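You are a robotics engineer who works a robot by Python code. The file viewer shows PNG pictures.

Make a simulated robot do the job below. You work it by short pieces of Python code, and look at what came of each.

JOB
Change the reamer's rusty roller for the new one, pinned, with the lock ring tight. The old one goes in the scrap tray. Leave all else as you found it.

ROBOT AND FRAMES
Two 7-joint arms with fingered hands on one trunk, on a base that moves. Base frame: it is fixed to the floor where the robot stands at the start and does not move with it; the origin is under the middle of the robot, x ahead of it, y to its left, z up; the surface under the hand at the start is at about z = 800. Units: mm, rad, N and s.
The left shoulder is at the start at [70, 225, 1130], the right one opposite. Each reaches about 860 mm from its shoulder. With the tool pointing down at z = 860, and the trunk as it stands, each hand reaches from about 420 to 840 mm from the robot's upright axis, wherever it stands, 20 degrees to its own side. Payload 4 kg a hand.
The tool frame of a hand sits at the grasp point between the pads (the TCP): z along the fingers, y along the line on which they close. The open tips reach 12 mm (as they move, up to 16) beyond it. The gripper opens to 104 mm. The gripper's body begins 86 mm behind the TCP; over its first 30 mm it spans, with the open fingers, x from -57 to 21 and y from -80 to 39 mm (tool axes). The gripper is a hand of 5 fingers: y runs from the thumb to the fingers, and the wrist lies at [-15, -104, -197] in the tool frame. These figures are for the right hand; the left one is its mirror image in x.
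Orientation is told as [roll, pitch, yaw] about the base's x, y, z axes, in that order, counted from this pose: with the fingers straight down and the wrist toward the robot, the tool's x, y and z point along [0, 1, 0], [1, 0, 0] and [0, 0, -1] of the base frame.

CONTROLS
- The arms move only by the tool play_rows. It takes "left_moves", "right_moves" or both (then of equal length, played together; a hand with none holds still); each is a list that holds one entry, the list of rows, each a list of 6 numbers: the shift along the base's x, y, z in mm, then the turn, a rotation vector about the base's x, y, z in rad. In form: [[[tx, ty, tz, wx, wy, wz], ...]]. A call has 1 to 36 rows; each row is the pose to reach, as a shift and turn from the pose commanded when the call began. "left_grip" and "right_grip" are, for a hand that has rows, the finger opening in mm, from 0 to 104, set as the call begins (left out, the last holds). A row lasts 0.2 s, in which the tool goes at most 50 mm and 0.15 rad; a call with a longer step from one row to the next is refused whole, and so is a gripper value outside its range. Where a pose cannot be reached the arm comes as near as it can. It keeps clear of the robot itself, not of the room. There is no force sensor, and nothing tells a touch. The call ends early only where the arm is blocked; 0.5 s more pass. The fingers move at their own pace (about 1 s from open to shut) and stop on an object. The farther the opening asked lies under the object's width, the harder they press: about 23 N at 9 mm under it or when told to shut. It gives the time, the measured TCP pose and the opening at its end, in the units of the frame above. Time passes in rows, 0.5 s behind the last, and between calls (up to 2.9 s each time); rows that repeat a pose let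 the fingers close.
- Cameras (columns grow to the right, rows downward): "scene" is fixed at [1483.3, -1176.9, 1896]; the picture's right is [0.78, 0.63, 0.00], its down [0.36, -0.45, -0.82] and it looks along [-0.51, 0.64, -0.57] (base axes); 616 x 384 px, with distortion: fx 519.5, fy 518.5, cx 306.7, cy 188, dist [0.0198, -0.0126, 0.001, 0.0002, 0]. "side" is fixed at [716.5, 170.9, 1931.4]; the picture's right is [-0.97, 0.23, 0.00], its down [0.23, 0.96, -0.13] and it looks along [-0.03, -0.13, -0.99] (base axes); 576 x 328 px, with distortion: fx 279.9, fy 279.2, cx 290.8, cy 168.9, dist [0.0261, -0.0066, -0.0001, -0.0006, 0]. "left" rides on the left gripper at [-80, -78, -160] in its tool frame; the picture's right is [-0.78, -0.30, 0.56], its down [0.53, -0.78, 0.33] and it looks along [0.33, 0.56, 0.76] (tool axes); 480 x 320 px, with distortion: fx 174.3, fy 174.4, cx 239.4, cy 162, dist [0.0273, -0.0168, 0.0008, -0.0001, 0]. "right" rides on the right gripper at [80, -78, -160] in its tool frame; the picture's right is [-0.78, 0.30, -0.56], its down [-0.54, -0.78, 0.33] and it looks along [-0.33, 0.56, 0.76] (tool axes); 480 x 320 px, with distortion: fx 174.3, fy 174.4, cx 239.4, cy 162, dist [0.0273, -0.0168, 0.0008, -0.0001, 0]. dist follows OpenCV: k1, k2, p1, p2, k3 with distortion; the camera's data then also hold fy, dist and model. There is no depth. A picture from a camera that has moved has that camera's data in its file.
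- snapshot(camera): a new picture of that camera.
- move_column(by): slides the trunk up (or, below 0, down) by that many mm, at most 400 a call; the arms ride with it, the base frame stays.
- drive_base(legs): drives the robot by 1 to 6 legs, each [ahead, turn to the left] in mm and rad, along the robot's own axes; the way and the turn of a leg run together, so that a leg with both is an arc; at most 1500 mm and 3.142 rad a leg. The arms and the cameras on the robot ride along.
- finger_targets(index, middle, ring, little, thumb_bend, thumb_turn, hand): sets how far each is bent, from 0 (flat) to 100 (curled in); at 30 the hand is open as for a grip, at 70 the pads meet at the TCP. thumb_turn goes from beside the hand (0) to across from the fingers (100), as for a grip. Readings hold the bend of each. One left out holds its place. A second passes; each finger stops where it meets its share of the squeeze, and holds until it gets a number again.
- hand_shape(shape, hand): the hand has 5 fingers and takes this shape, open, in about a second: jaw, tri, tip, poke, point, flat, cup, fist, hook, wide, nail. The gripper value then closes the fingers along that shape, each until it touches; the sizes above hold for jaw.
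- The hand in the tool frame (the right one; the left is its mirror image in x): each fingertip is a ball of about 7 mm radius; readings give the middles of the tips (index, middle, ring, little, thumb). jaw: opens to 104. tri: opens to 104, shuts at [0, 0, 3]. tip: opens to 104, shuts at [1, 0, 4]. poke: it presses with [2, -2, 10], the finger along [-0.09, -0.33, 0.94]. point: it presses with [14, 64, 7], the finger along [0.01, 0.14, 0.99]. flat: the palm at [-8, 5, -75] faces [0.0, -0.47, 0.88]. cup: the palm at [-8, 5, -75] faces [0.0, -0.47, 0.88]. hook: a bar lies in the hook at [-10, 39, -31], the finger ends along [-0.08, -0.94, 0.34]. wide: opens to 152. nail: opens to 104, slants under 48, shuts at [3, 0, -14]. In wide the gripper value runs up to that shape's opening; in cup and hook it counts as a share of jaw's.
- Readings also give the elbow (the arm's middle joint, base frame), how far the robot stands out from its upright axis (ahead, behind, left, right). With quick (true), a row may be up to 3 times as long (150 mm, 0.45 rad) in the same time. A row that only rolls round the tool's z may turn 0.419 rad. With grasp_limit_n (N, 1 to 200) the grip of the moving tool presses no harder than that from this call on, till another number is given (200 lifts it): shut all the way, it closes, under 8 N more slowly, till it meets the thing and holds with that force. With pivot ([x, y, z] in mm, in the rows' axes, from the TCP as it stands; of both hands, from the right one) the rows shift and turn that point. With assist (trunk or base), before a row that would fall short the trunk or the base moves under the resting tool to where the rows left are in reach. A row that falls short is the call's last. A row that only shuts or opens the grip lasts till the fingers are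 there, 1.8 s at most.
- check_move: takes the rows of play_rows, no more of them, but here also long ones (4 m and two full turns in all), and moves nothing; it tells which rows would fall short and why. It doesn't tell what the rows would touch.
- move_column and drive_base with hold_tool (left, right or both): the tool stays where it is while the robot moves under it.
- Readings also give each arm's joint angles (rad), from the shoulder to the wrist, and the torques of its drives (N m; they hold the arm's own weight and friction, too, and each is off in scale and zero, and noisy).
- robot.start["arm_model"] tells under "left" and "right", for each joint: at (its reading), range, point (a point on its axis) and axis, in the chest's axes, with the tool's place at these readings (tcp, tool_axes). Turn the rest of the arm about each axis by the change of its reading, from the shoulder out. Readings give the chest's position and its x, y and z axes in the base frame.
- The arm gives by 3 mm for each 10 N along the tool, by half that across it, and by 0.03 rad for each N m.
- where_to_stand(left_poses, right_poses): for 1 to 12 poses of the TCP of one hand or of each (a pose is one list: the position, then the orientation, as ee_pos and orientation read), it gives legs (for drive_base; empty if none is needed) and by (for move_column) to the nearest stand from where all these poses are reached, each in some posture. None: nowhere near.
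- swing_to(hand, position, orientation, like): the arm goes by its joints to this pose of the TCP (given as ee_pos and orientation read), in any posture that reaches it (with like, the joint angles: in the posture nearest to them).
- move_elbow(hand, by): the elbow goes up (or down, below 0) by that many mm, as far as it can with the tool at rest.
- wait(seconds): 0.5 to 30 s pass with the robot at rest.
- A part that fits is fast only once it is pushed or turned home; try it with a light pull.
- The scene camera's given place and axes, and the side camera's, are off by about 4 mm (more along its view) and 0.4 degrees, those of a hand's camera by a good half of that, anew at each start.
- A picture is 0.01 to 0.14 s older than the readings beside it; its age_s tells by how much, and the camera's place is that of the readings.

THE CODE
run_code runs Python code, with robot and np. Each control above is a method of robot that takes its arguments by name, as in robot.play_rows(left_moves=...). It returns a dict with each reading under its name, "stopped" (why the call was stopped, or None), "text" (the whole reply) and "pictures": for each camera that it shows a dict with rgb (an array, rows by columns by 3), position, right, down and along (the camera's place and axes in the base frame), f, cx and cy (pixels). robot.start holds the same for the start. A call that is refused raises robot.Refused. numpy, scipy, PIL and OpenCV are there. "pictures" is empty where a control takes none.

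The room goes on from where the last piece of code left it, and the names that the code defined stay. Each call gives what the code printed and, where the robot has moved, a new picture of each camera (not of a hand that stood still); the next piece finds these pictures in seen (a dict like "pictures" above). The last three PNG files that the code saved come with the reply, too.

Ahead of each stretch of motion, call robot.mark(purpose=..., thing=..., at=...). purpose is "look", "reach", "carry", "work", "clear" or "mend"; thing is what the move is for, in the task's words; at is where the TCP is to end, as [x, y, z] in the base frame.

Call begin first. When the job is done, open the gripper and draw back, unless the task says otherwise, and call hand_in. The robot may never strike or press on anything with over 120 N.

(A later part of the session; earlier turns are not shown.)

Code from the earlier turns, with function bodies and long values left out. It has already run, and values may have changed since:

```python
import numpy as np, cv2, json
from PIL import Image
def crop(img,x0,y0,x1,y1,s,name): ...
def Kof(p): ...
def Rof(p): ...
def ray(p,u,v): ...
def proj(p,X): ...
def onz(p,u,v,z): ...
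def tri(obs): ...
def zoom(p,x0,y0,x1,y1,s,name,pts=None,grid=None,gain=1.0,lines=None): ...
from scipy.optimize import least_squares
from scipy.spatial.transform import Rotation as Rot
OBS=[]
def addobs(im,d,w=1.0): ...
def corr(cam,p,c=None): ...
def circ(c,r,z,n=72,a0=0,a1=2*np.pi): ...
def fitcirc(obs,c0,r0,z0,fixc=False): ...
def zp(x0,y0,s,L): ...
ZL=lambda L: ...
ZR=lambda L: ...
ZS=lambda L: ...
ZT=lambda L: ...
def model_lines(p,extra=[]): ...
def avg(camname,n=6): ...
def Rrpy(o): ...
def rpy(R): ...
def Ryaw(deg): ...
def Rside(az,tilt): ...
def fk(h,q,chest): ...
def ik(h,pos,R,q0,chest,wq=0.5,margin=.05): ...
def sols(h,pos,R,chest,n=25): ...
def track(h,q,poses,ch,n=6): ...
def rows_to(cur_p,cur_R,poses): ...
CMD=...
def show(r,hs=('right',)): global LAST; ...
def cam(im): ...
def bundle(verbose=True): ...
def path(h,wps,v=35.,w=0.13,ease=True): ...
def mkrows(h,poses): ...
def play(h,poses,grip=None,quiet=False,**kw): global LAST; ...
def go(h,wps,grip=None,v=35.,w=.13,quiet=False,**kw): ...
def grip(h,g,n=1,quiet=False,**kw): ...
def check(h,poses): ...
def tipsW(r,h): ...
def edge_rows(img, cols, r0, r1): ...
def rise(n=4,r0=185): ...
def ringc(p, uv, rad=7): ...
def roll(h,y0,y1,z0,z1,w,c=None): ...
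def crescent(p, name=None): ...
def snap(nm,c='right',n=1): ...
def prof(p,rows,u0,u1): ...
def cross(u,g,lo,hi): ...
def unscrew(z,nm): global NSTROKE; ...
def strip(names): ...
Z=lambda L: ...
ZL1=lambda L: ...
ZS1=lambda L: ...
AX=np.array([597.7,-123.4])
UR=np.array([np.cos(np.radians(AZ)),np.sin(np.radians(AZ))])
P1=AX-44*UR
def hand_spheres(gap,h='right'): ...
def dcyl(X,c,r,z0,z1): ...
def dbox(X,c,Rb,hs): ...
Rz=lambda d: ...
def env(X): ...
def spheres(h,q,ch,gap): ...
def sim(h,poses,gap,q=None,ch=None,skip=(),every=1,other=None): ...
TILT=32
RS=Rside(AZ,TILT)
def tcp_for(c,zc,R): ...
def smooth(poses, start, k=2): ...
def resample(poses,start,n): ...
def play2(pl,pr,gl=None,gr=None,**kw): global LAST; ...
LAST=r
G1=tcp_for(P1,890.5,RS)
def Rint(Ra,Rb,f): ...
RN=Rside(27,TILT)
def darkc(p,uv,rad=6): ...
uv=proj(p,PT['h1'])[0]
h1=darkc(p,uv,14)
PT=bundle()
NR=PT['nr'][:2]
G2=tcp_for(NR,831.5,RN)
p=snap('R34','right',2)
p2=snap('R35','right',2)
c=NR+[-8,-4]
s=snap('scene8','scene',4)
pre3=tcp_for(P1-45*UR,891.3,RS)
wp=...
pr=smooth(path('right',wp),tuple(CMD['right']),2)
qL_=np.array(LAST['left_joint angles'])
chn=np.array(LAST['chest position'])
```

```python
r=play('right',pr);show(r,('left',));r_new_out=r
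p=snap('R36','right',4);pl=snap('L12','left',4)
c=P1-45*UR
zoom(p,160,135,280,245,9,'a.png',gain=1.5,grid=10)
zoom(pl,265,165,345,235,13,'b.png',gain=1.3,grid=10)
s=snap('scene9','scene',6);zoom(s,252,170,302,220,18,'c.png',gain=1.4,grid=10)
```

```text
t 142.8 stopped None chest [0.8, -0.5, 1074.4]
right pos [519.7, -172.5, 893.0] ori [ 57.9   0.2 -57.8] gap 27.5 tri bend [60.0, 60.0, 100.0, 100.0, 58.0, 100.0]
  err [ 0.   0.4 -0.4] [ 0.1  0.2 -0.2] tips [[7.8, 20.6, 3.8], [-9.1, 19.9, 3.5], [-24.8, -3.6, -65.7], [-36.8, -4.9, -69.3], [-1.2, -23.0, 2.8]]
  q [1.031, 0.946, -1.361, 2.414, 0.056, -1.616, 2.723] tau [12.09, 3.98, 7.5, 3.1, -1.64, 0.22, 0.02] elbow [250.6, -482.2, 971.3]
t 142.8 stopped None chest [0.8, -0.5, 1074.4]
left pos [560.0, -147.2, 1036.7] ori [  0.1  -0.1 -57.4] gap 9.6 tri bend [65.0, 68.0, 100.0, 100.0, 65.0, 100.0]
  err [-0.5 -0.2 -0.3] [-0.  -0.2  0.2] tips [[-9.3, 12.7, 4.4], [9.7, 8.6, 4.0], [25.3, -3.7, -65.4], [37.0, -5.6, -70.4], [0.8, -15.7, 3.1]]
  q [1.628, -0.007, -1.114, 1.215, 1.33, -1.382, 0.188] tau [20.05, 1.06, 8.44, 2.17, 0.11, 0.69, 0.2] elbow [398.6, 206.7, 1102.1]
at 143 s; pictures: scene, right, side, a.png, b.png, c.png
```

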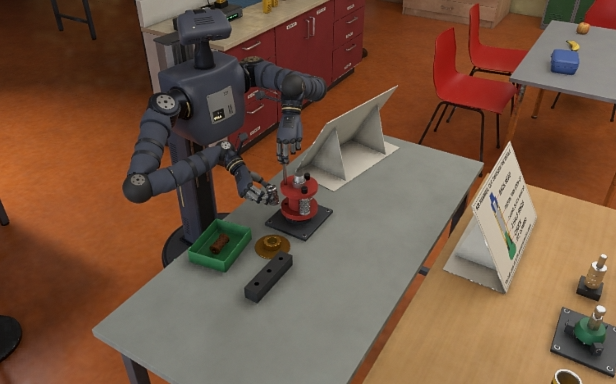

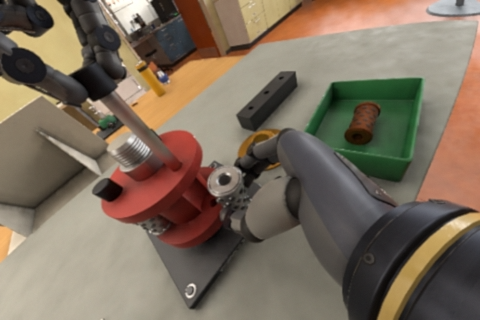

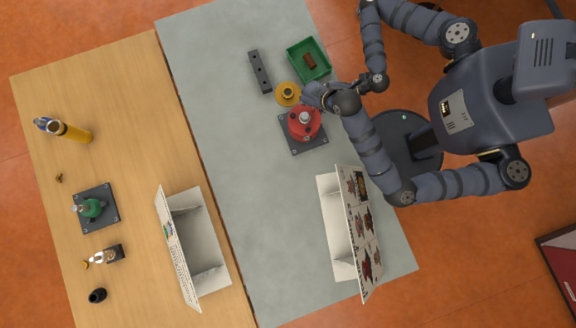

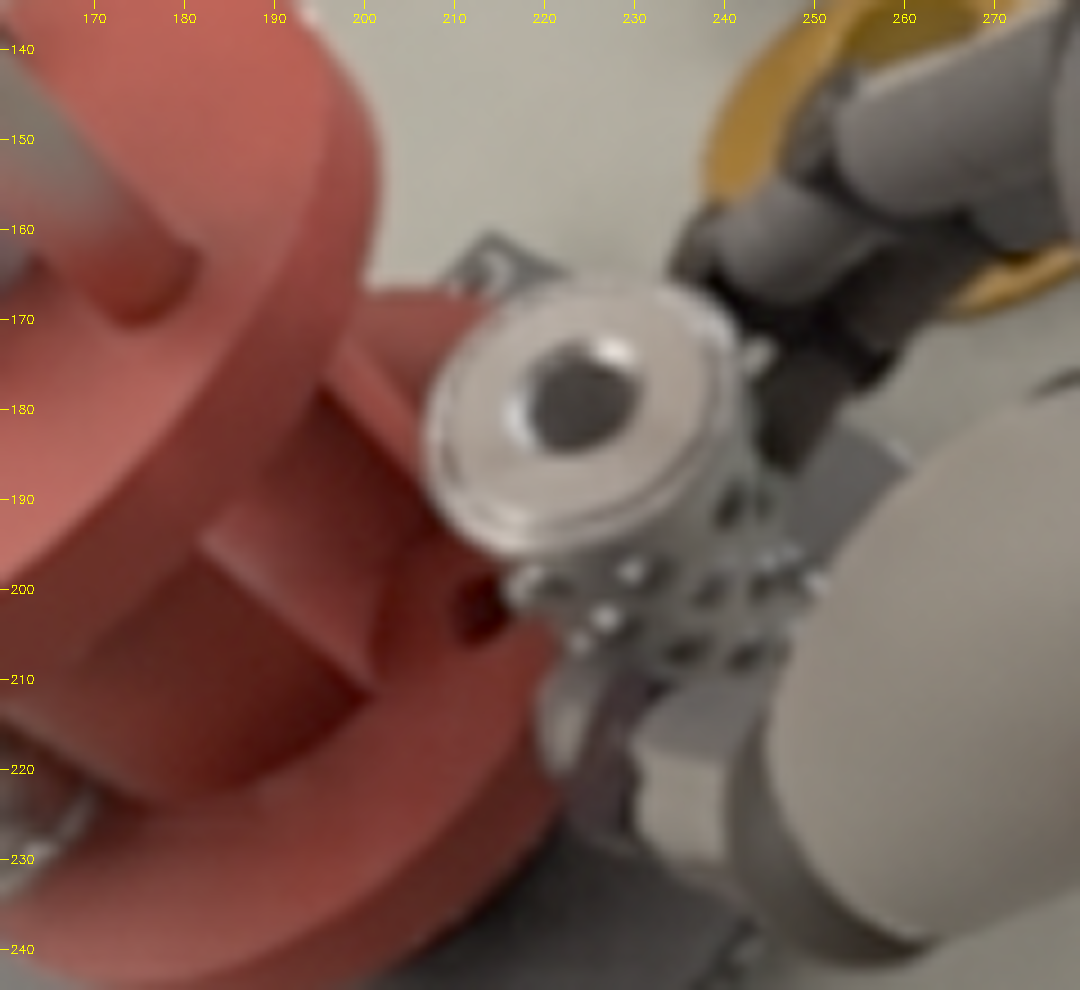

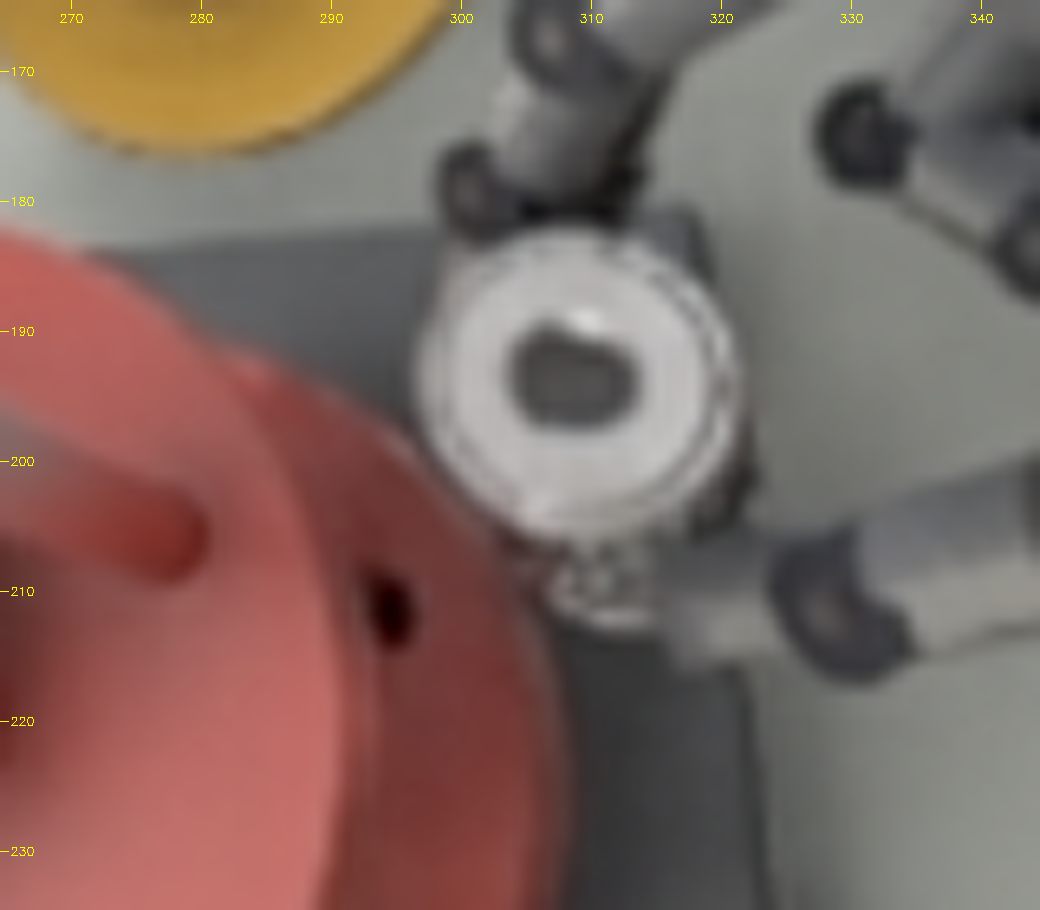

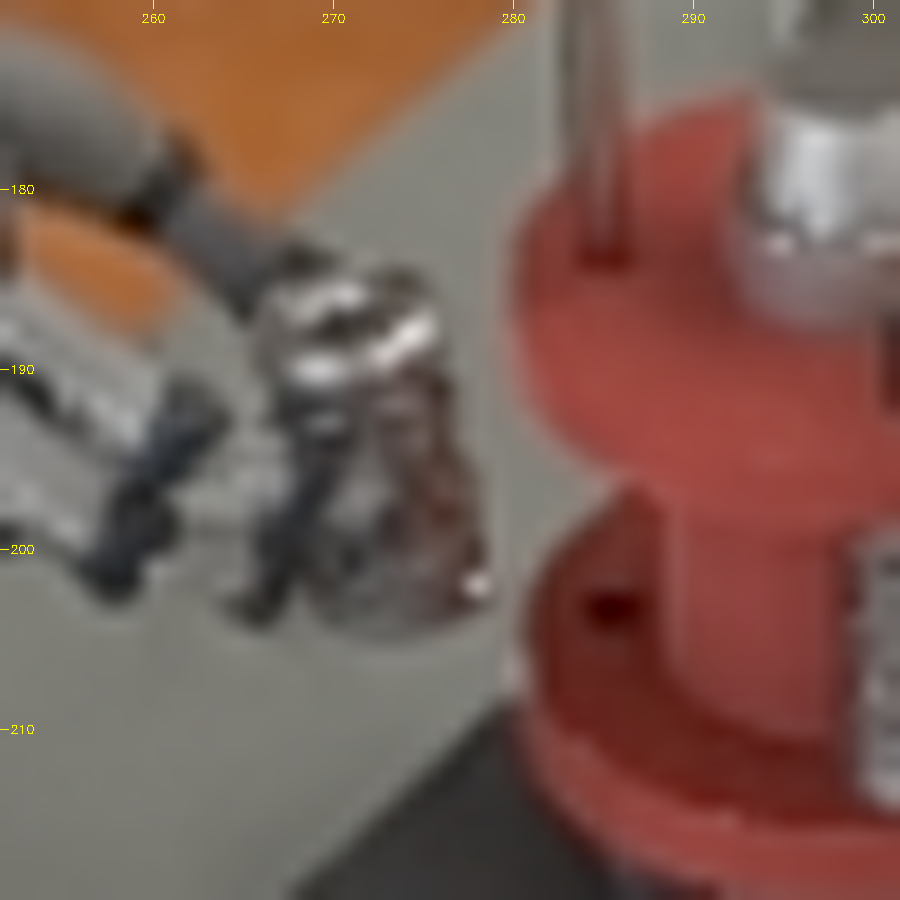

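```python
addobs('R36',dict(nt=(223.8,179.2)));addobs('L12',dict(nt=(308.65,193.6),p3=darkc(cam('L12'),proj(cam('L12'),PT['p3'])[0],1)),1)
OBS.pop()   # p3 is not a dark spot on a light ground: leave it out
addobs('scene9',dict(nt=(270.8,187.4)),.6)
for im in ('R36','L12'):
    q=cam(im);c_=ringc(q,proj(q,PT['C'])[0],8 if im=='R36' else 6);addobs(im,{'C':c_},1 if im=='L12' else .6)
addobs('L12',dict(low=zp(265,165,13,[(388,608)])[0]),.6);addobs('R36',dict(low=zp(160,135,9,[(482,610)])[0]),.7)
PT=bundle()
Rm=Rrpy(r_new_out['right_orientation']);pm=np.array(r_new_out['right_ee_pos'])
gc=pm+Rm@[0,0,4];d=PT['nt']-gc;UT=np.array([-UR[1],UR[0]])
print('top - grip centre: radial',d[:2]@UR,'left',d[:2]@UT,'up',d[2])
def cyl_lines(top,ax,r=17,L=61.6):
    ax=ax/np.linalg.norm(ax);e1=np.cross(ax,[0,1,0]);e1/=np.linalg.norm(e1);e2=np.cross(ax,e1);a=np.linspace(0,2*np.pi,73)[:,None]
    return [top-ax*s+r*(np.cos(a)*e1+np.sin(a)*e2) for s in (1.5,L-1.5)]
t=[]
for tr in (4,7,10):
    ax=np.r_[-np.tan(np.radians(tr))*UR+np.tan(np.radians(2))*UT,1];L=cyl_lines(PT['nt'],ax)
    s=cam('scene9');pl=cam('L12')
    t.append(np.vstack([zoom(s,257,178,287,210,17,None,gain=1.4,lines=[proj(s,l) for l in L]),zoom(pl,292,178,326,216,15,None,gain=1.4,lines=[proj(pl,l) for l in L])]))
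Image.fromarray(np.hstack(t)).save('a.png')
```

```text
A [ 674.5 -190.7  811.2] [0.5 0.4 1.1]
B [654.  -38.4 812.5] [0.5 0.4 1.1]
C [521.7 -55.8 812. ] [0.4 0.3 0.7]
D [ 541.3 -208.3  812.4] [0.3 0.3 0.7]
h1 [ 722.7 -459.7  838.4] [0.6 0.7 1. ]
h2 [ 715.1 -400.3  838.5] [0.7 0.7 1.1]
h3 [ 707.6 -341.1  838.5] [0.6 0.5 0.9]
low [ 559.1 -147.4  860.2] [0.7 0.4 1.1]
nr [ 875.8 -330.5  861.5] [0.7 0.5 0.9]
nt [ 519.5 -172.3  919.6] [0.7 0.5 1.1]
ot [ 515.4 -173.1  922.8] [0.6 0.4 1. ]
p1 [ 560.7 -146.9  955.4] [0.5 0.4 0.7]
p2 [ 637.1 -144.1  954.8] [0.7 0.6 1. ]
p3 [595.8 -79.7 955.5] [0.6 0.4 0.9]
stud [ 597.5 -123.3  980.9] [0.3 0.3 0.6]
scene [-0.2664  1.0584  1.3997  0.0044  0.0037  0.004 ]
side [-0.4418  0.7557  1.2281  0.0032  0.0002 -0.0007]
left [-0.4698 -0.0923 -4.464   0.0029 -0.0024  0.0003]
right [ 1.2849  1.3204  2.4279  0.0041 -0.0011 -0.0003]
rms 0.13 [('L9', 'D', array([ 0.5, -0.3])), ('L1', 'stud', array([-0.2, -0.4])), ('scene4', 'low', array([-0.4, -0.3])), ('scene0', 'stud', array([-0.1,  0.4]))]
top - grip centre: radial -3.4321162052893674 left 0.28796547860447363 up 28.76293668774065
at 143 s; pictures: a.png
```

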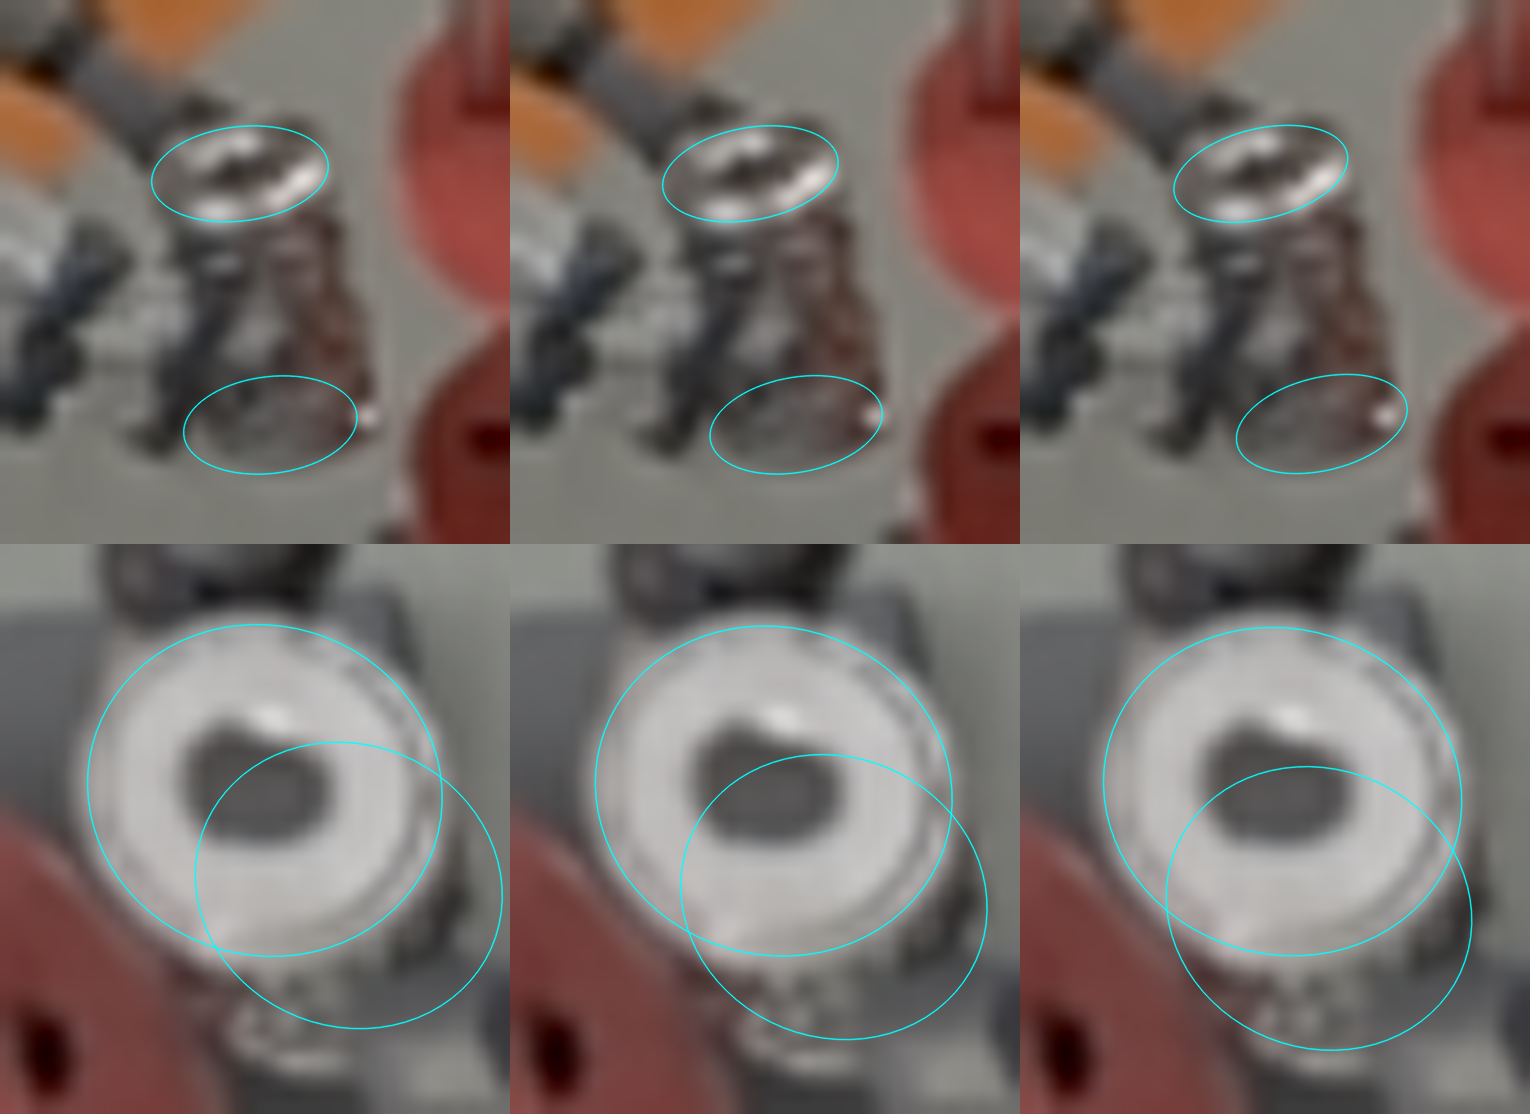

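```python
def circ3(c,ax,r,n=1440):
    ax=ax/np.linalg.norm(ax);e1=np.cross(ax,[0,1,0]);e1/=np.linalg.norm(e1);e2=np.cross(ax,e1);a=np.linspace(0,2*np.pi,n+1)[:,None]
    return c+r*(np.cos(a)*e1+np.sin(a)*e2)
def cres(im,C3,pts):
    C=proj(cam(im),C3);r=[]
    for q in pts:
        i=np.argmin(np.linalg.norm(C[:-1]-q,axis=1));t=C[i+1]-C[i];t/=np.linalg.norm(t);r.append(t[0]*(q[1]-C[i][1])-t[1]*(q[0]-C[i][0]))
    return r
ZA=lambda L:zp(160,135,9,L);ZB=lambda L:zp(265,165,13,L);ZC=lambda L:zp(252,170,18,L)
inner={'R36':ZA([(442,440),(470,510),(540,535),(640,490),(715,385),(700,322)]),'L12':ZB([(440,385),(722,385),(670,490),(665,275),(480,480),(600,520)])}
outer={'R36':ZA([(425,440),(520,556),(630,275),(500,325),(720,315)]),'L12':ZB([(416,375),(570,226),(742,385),(590,541),(470,490),(690,275)])}
bott={'scene9':ZC([(490,580),(400,641),(320,622),(450,622)]),'L12':ZB([(620,632),(555,600),(580,622)])}
def axof(tr,tt): return np.r_[-np.tan(np.radians(tr))*UR+np.tan(np.radians(tt))*UT,1]
def res(x):
    c=x[:3];ax=axof(x[3],x[4]);ax/=np.linalg.norm(ax);r=[]
    for im,pts in inner.items(): r+=cres(im,circ3(c,ax,x[5]),pts)
    for im,pts in outer.items(): r+=cres(im,circ3(c-ax*1.5,ax,x[6]),pts)
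    for im,pts in bott.items(): r+=cres(im,circ3(c-ax*(x[7]-1.5),ax,x[6]),pts)
    r+=list(proj(cam('scene9'),c)[0]-[270.8,187.4])+[(x[7]-61.6)*.4]
    return np.array(r)
s_=least_squares(res,np.r_[PT['nt'],7,0,15,17,61.6],diff_step=1e-4);print(s_.x.round(2),s_.fun.round(1))
FIT=s_.x.copy()
L=cyl_lines(FIT[:3],axof(FIT[3],FIT[4]),FIT[6],FIT[7])
Lo=cyl_lines(PT['ot'],axof(4,0),FIT[6],FIT[7])
Image.fromarray(np.hstack([zoom(cam(im),195,150,265,220,10,None,gain=1.5,lines=[proj(cam(im),l) for l in LL]) for im,LL in (('R36',L),('R30',Lo))])).save('a.png')
Image.fromarray(np.hstack([zoom(cam(im),255,172,305,222,14,None,gain=1.5,lines=[proj(cam(im),l) for l in LL+[circ(AX,60,924),circ(AX,60,859.8)]]) for im,LL in (('scene9',L),('scene4',Lo))])).save('b.png')
```

```text
[ 519.51 -172.18  920.01    6.22   -2.6    15.91   18.43   61.8 ] [-0.5  0.3  0.6 -1.  -0.4  0.2 -0.6  0.1  0.4  0.2  0.2  0.6 -0.4 -0.2  0.6 -0.4  0.3 -0.2  0.5 -0.4  0.2 -0.4 -0.1  0.   0.2 -0.3  0.  -0.1  0.3  0.5 -0.2
 -0.2  0.1]
at 143 s; pictures: a.png, b.png
```

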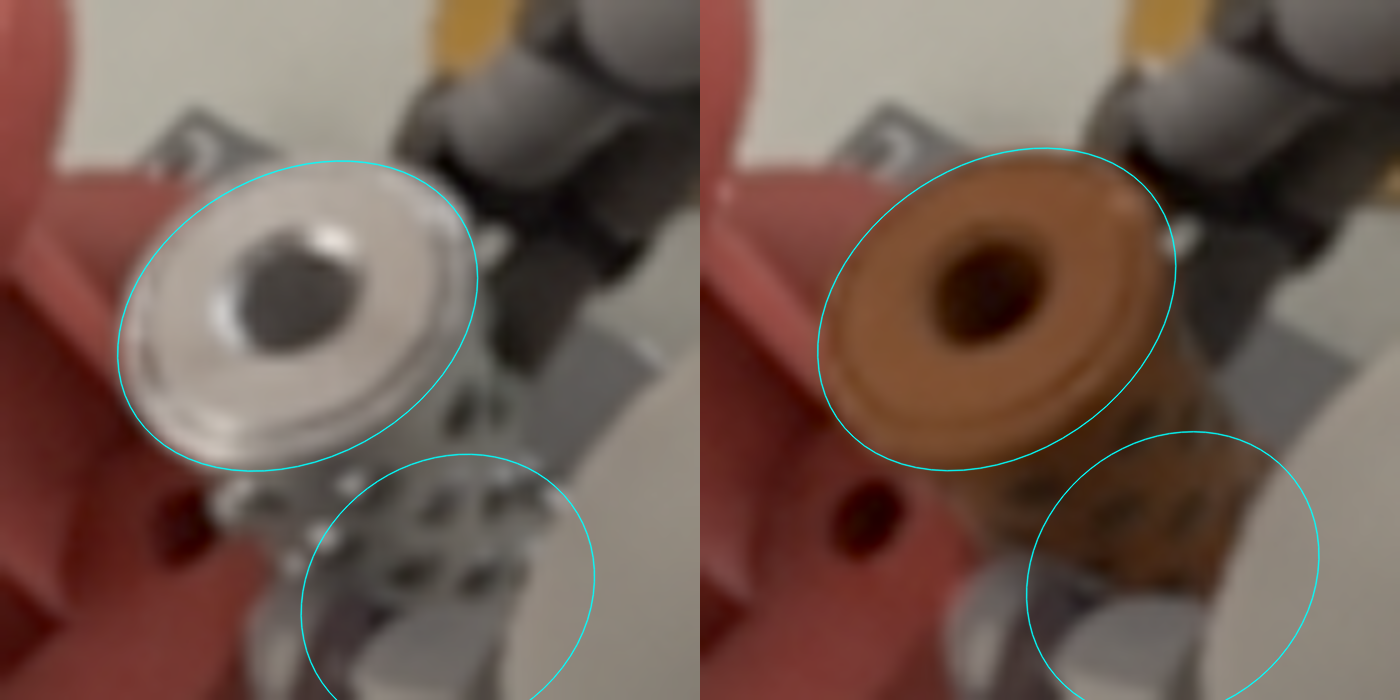

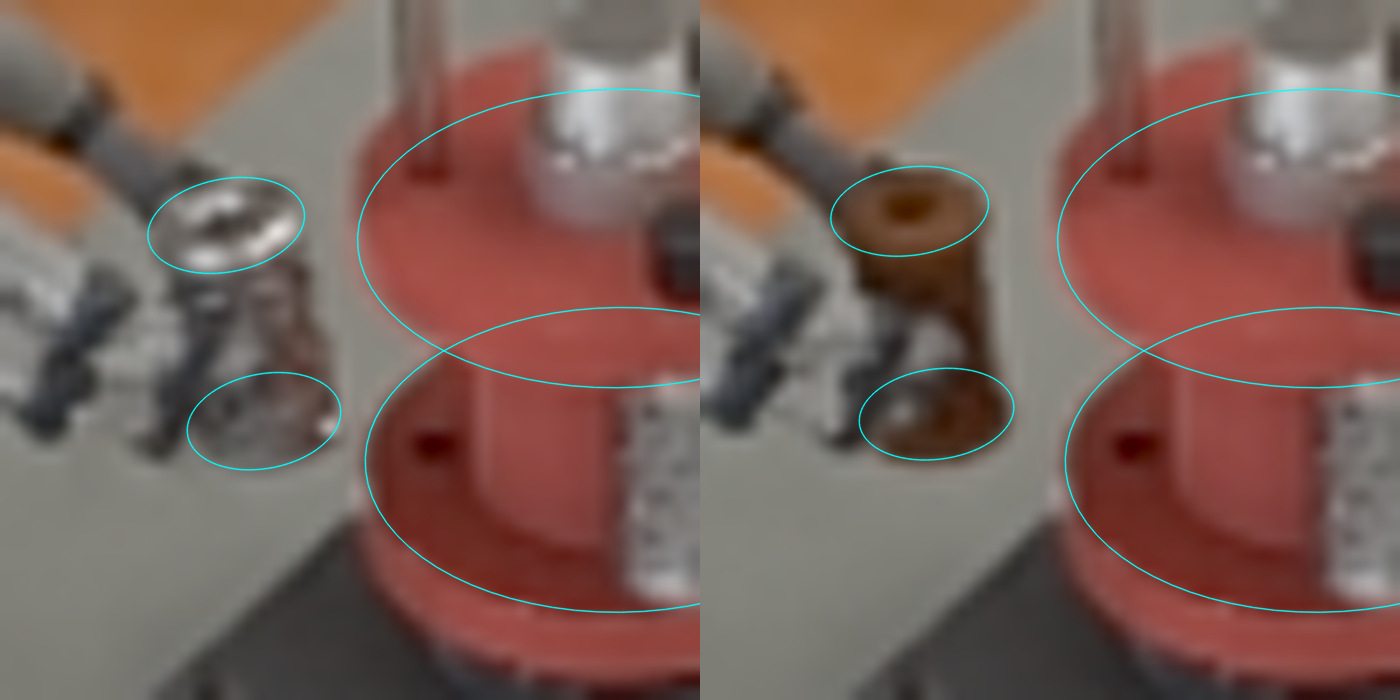

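```python
pc_,Rc_=CMD['right']
ax=axof(6.5,-2.2);ax/=np.linalg.norm(ax)
rv=np.cross(ax,[0,0,1]);Rfix=Rot.from_rotvec(rv/np.linalg.norm(rv)*np.arcsin(np.linalg.norm(rv))).as_matrix()
RI=Rfix@Rc_;top_t=Rc_.T@(FIT[:3]-pc_);print(top_t)
def ins(s,z=922.6,t=0): return np.r_[P1+s*UR+t*UT,z]-RI@top_t
pr=path('right',[(ins(-37.5),RI,4)],w=.05)
check('right',pr+[(ins(1),RI)])
r=play('right',pr)
p=snap('R37','right',4);pl=snap('L13','left',4);s=snap('scene10','scene',6)
L=cyl_lines(np.r_[P1-37.5*UR,922.6],np.array([0,0,1.]),18.2,61.8)
zoom(p,170,140,270,235,10,'a.png',gain=1.5,grid=10,lines=[proj(p,l) for l in L[:1]+[circ(AX,60,924),circ(P1,5,939.3)]])
zoom(pl,265,165,345,235,13,'b.png',gain=1.3,grid=10,lines=[proj(pl,l) for l in L+[circ(P1,5,859.8)]])
zoom(s,255,172,305,222,18,'c.png',gain=1.4,grid=10,lines=[proj(s,l) for l in L])
```

```text
[ 22.67585504  -0.71058346 -13.89448913]
every row is in reach
right fingertips at the last pose, as now bent (base frame): [[578.0, -163.0, 901.0], [568.0, -168.0, 888.0], [500.0, -182.0, 918.0], [490.0, -186.0, 911.0], [549.0, -129.0, 893.0]]
t 143.8 stopped None chest [0.9, -0.5, 1074.3]
right pos [527.7, -171.0, 895.4] ori [ 51.5  -2.1 -57.6] gap 27.5 tri bend [60.0, 60.0, 100.0, 100.0, 58.0, 100.0]
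  err [ 0.6 -0.7 -0.9] [ 0.1  0.1 -0.1] tips [[7.8, 20.6, 3.8], [-9.1, 19.9, 3.5], [-24.8, -3.6, -65.7], [-36.8, -4.9, -69.3], [-1.2, -23.0, 2.8]]
  q [1.094, 0.892, -1.34, 2.379, 0.18, -1.693, 2.608] tau [13.72, 2.29, 7.85, 1.93, -1.58, 0.15, 0.03] elbow [271.4, -471.8, 975.9]
at 144 s; pictures: scene, right, side, a.png, b.png, c.png
```

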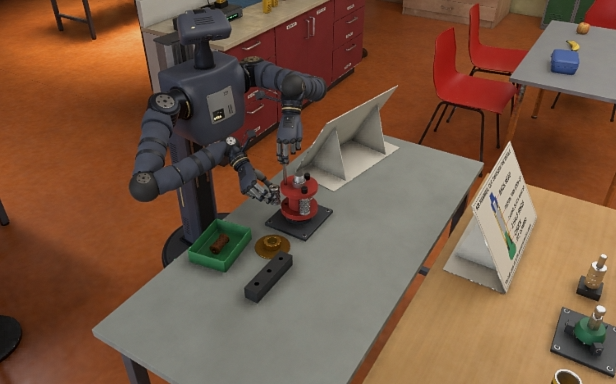

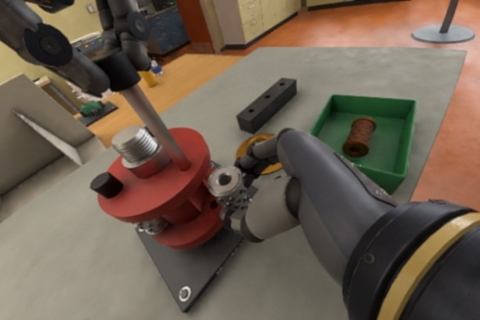

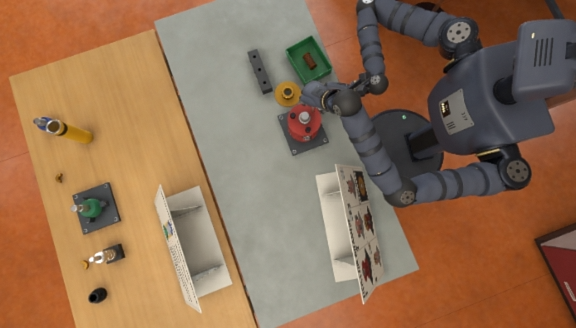

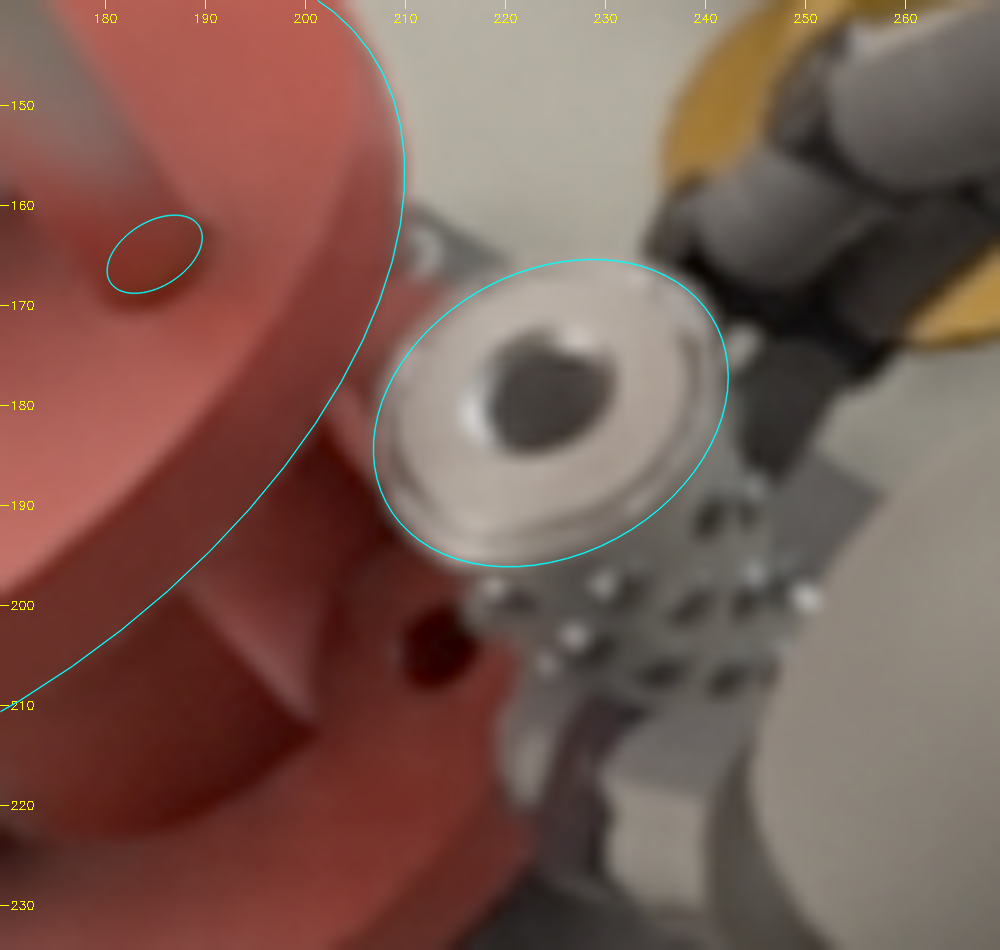

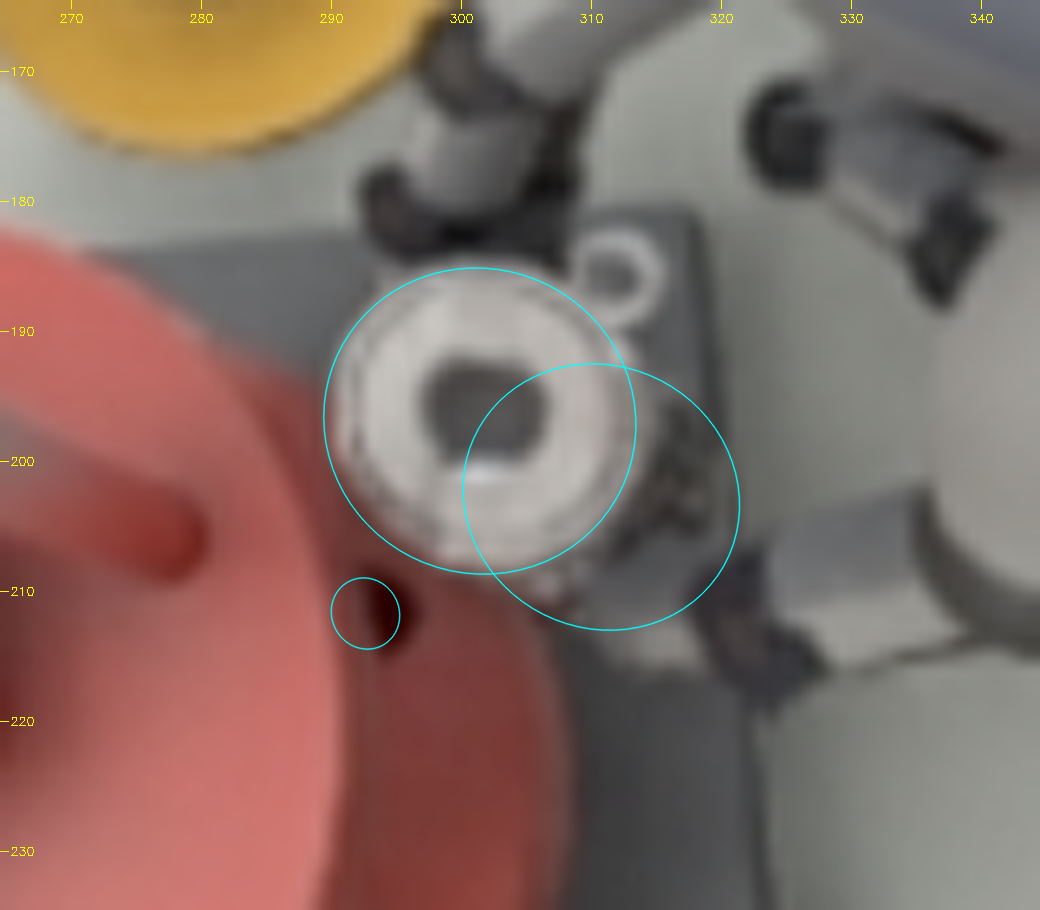

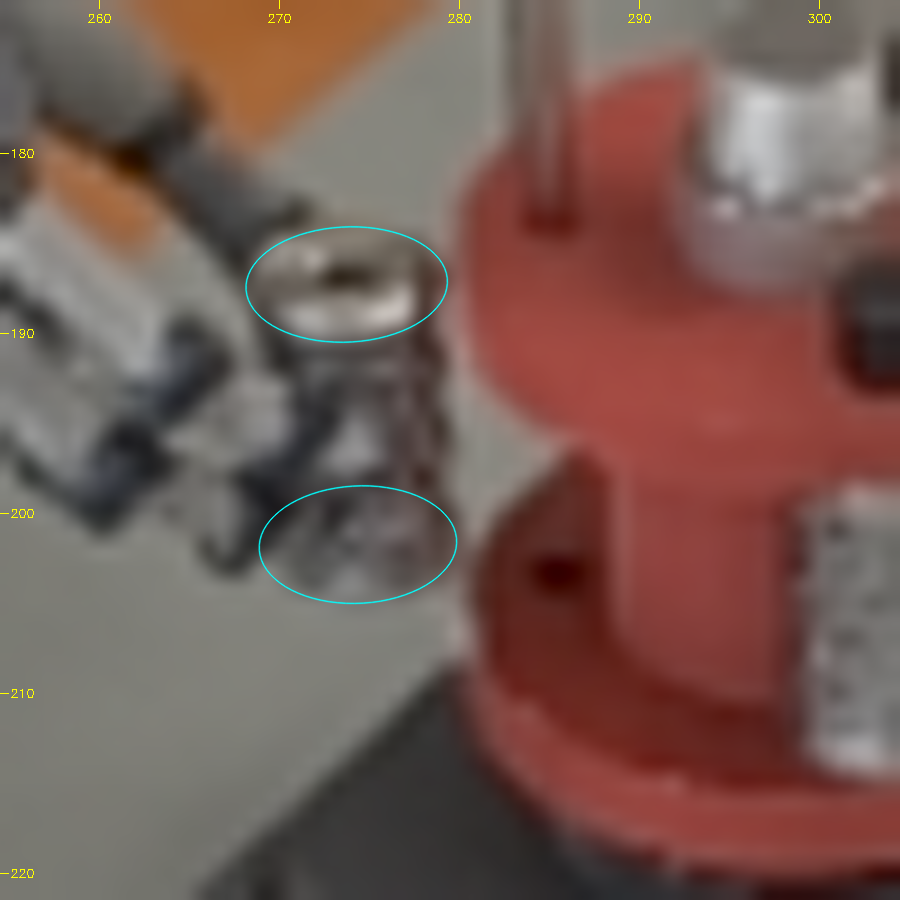

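```python
r=go('right',[(ins(-27),RI,3.5)])
p=snap('R38','right',2);s=snap('scene11','scene',4)
L=cyl_lines(np.r_[P1-27*UR,922.6],np.array([0,0,1.]),18.2,61.8)
zoom(p,170,140,270,235,10,'a.png',gain=1.5,grid=10,lines=[proj(p,l) for l in L[:1]+[circ(AX,60,924),circ(P1,5,939.3)]])
zoom(s,255,172,305,222,18,'c.png',gain=1.4,grid=10,lines=[proj(s,l) for l in L])
```

```text
t 144.8 stopped None chest [0.8, -0.7, 1074.3]
right pos [536.1, -164.5, 895.7] ori [ 51.5  -2.1 -57.6] gap 27.5 tri bend [60.0, 60.0, 100.0, 100.0, 58.0, 100.0]
  err [ 0.2  0.1 -0.6] [ 0.1  0.1 -0.1] tips [[8.2, 19.9, 4.2], [-9.1, 19.9, 3.5], [-24.8, -3.6, -65.7], [-36.8, -4.9, -69.3], [-1.2, -23.0, 2.8]]
  q [1.1, 0.862, -1.335, 2.342, 0.18, -1.688, 2.599] tau [13.76, 3.11, 8.24, 2.43, -1.95, 0.18, 0.13] elbow [278.0, -465.4, 973.3]
at 145 s; pictures: scene, right, side, a.png, c.png
```

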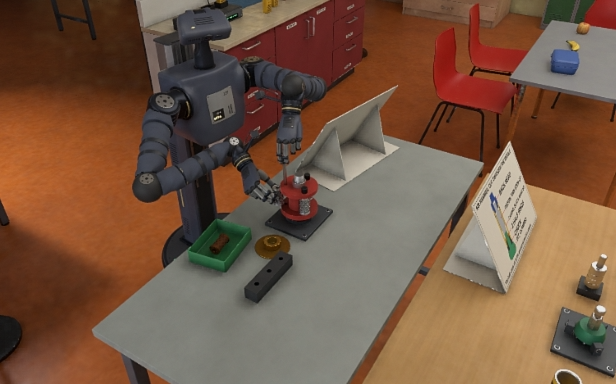

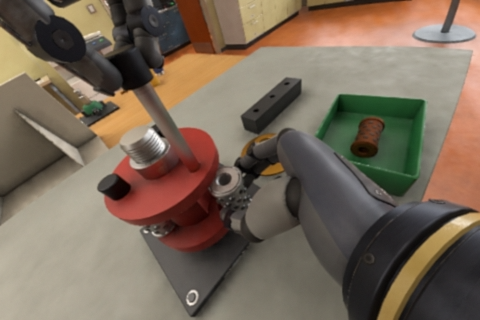

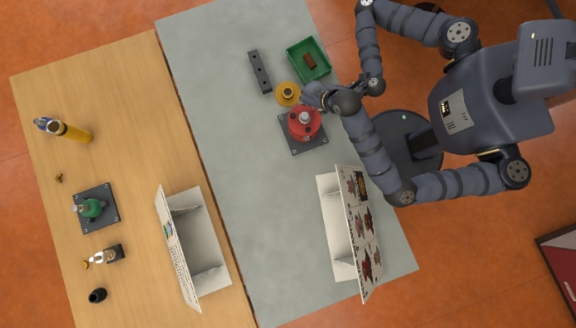

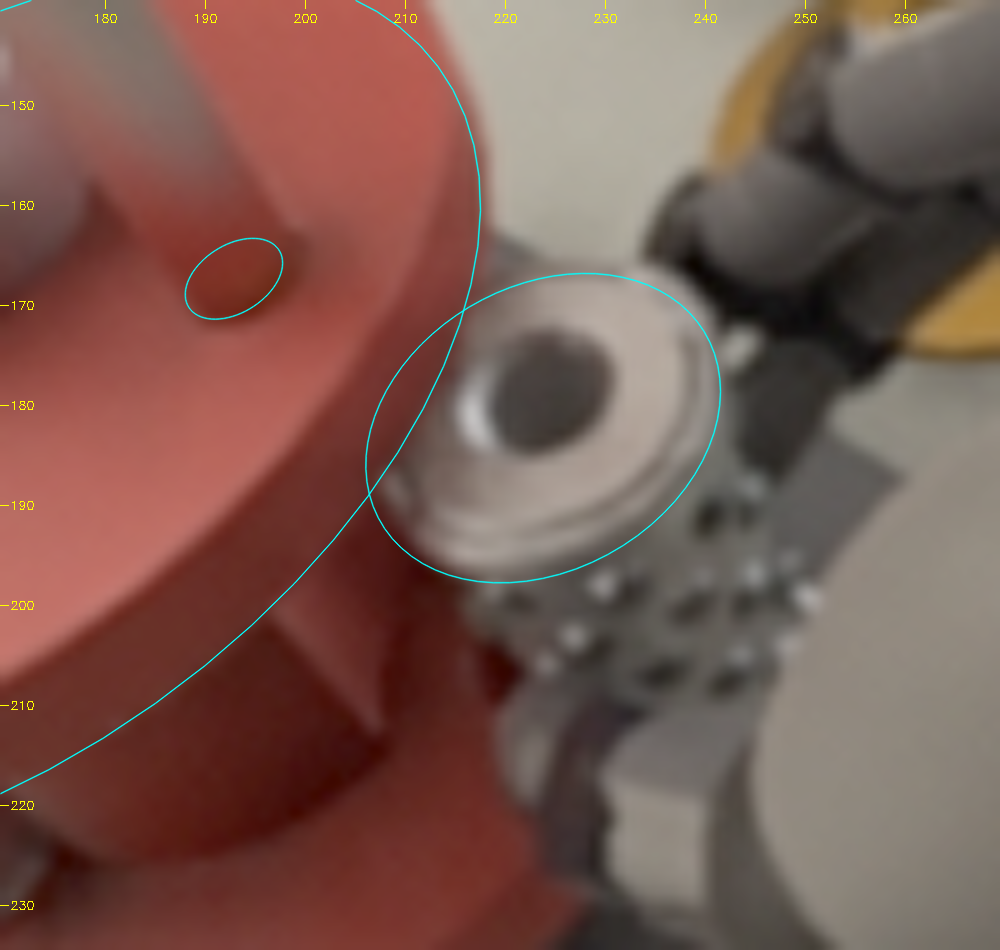

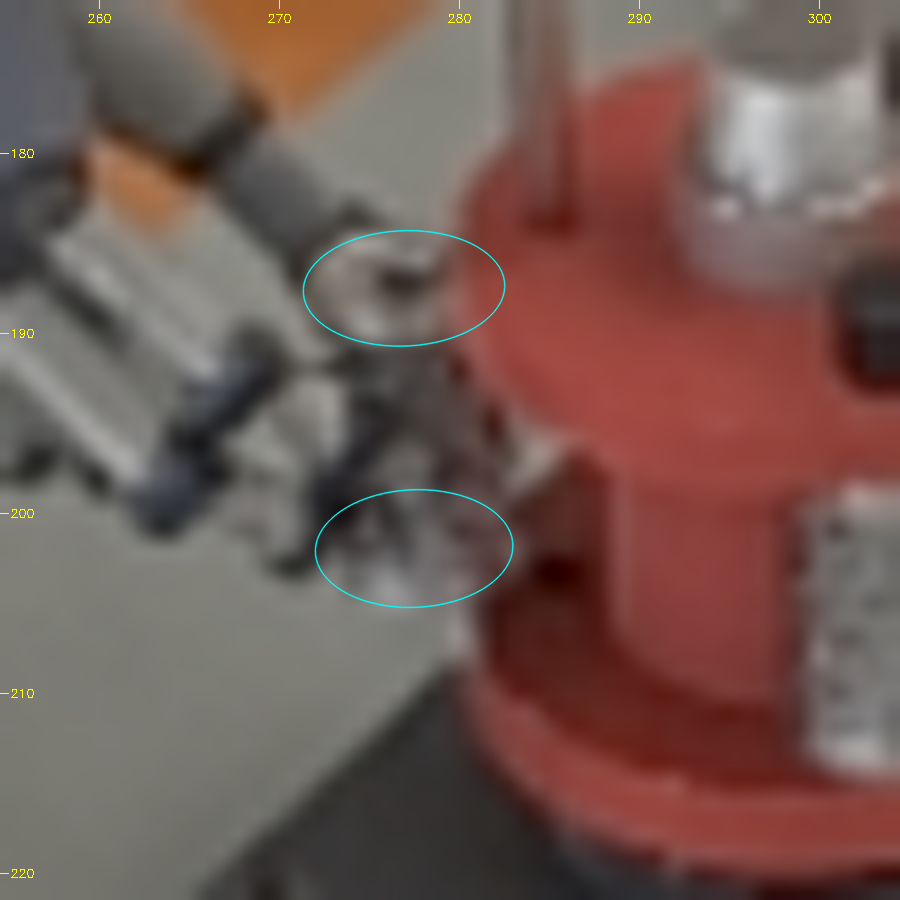

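```python
r=go('right',[(ins(-6),RI,7),(ins(0,922.2),RI,3)])
p=snap('R39','right',3);s=snap('scene12','scene',4);pl=snap('L14','left',3)
L=cyl_lines(np.r_[P1,922],np.array([0,0,1.]),18.2,61.8)
zoom(p,180,140,280,235,10,'a.png',gain=1.7,grid=10,lines=[proj(p,l) for l in L[:1]+[circ(AX,60,924),circ(P1,5,939.3)]])
Image.fromarray(np.hstack([zoom(q,260,175,325,235,12,None,gain=1.5,grid=10,lines=[proj(q,l) for l in L[1:]]) for q in (pl,cam('L7'))])).save('b.png')
zoom(s,260,172,310,222,18,'c.png',gain=1.6,grid=10,lines=[proj(s,l) for l in L[1:]])
```

```text
t 146.3 stopped None chest [-0.9, -0.6, 1075.9]
right pos [558.8, -150.9, 895.3] ori [ 51.5  -2.1 -57.6] gap 27.6 tri bend [60.0, 60.0, 100.0, 100.0, 58.0, 100.0]
  err [ 0.1 -0.7 -0.6] [ 0.1  0.1 -0.1] tips [[8.2, 19.9, 4.2], [-9.1, 19.9, 3.5], [-24.8, -3.6, -65.7], [-36.8, -4.9, -69.3], [-1.2, -23.0, 2.8]]
  q [1.117, 0.798, -1.344, 2.255, 0.182, -1.669, 2.588] tau [14.64, 2.75, 7.92, 2.41, -1.83, 0.21, 0.12] elbow [292.9, -448.7, 974.8]
at 146 s; pictures: scene, right, side, a.png, b.png, c.png
```

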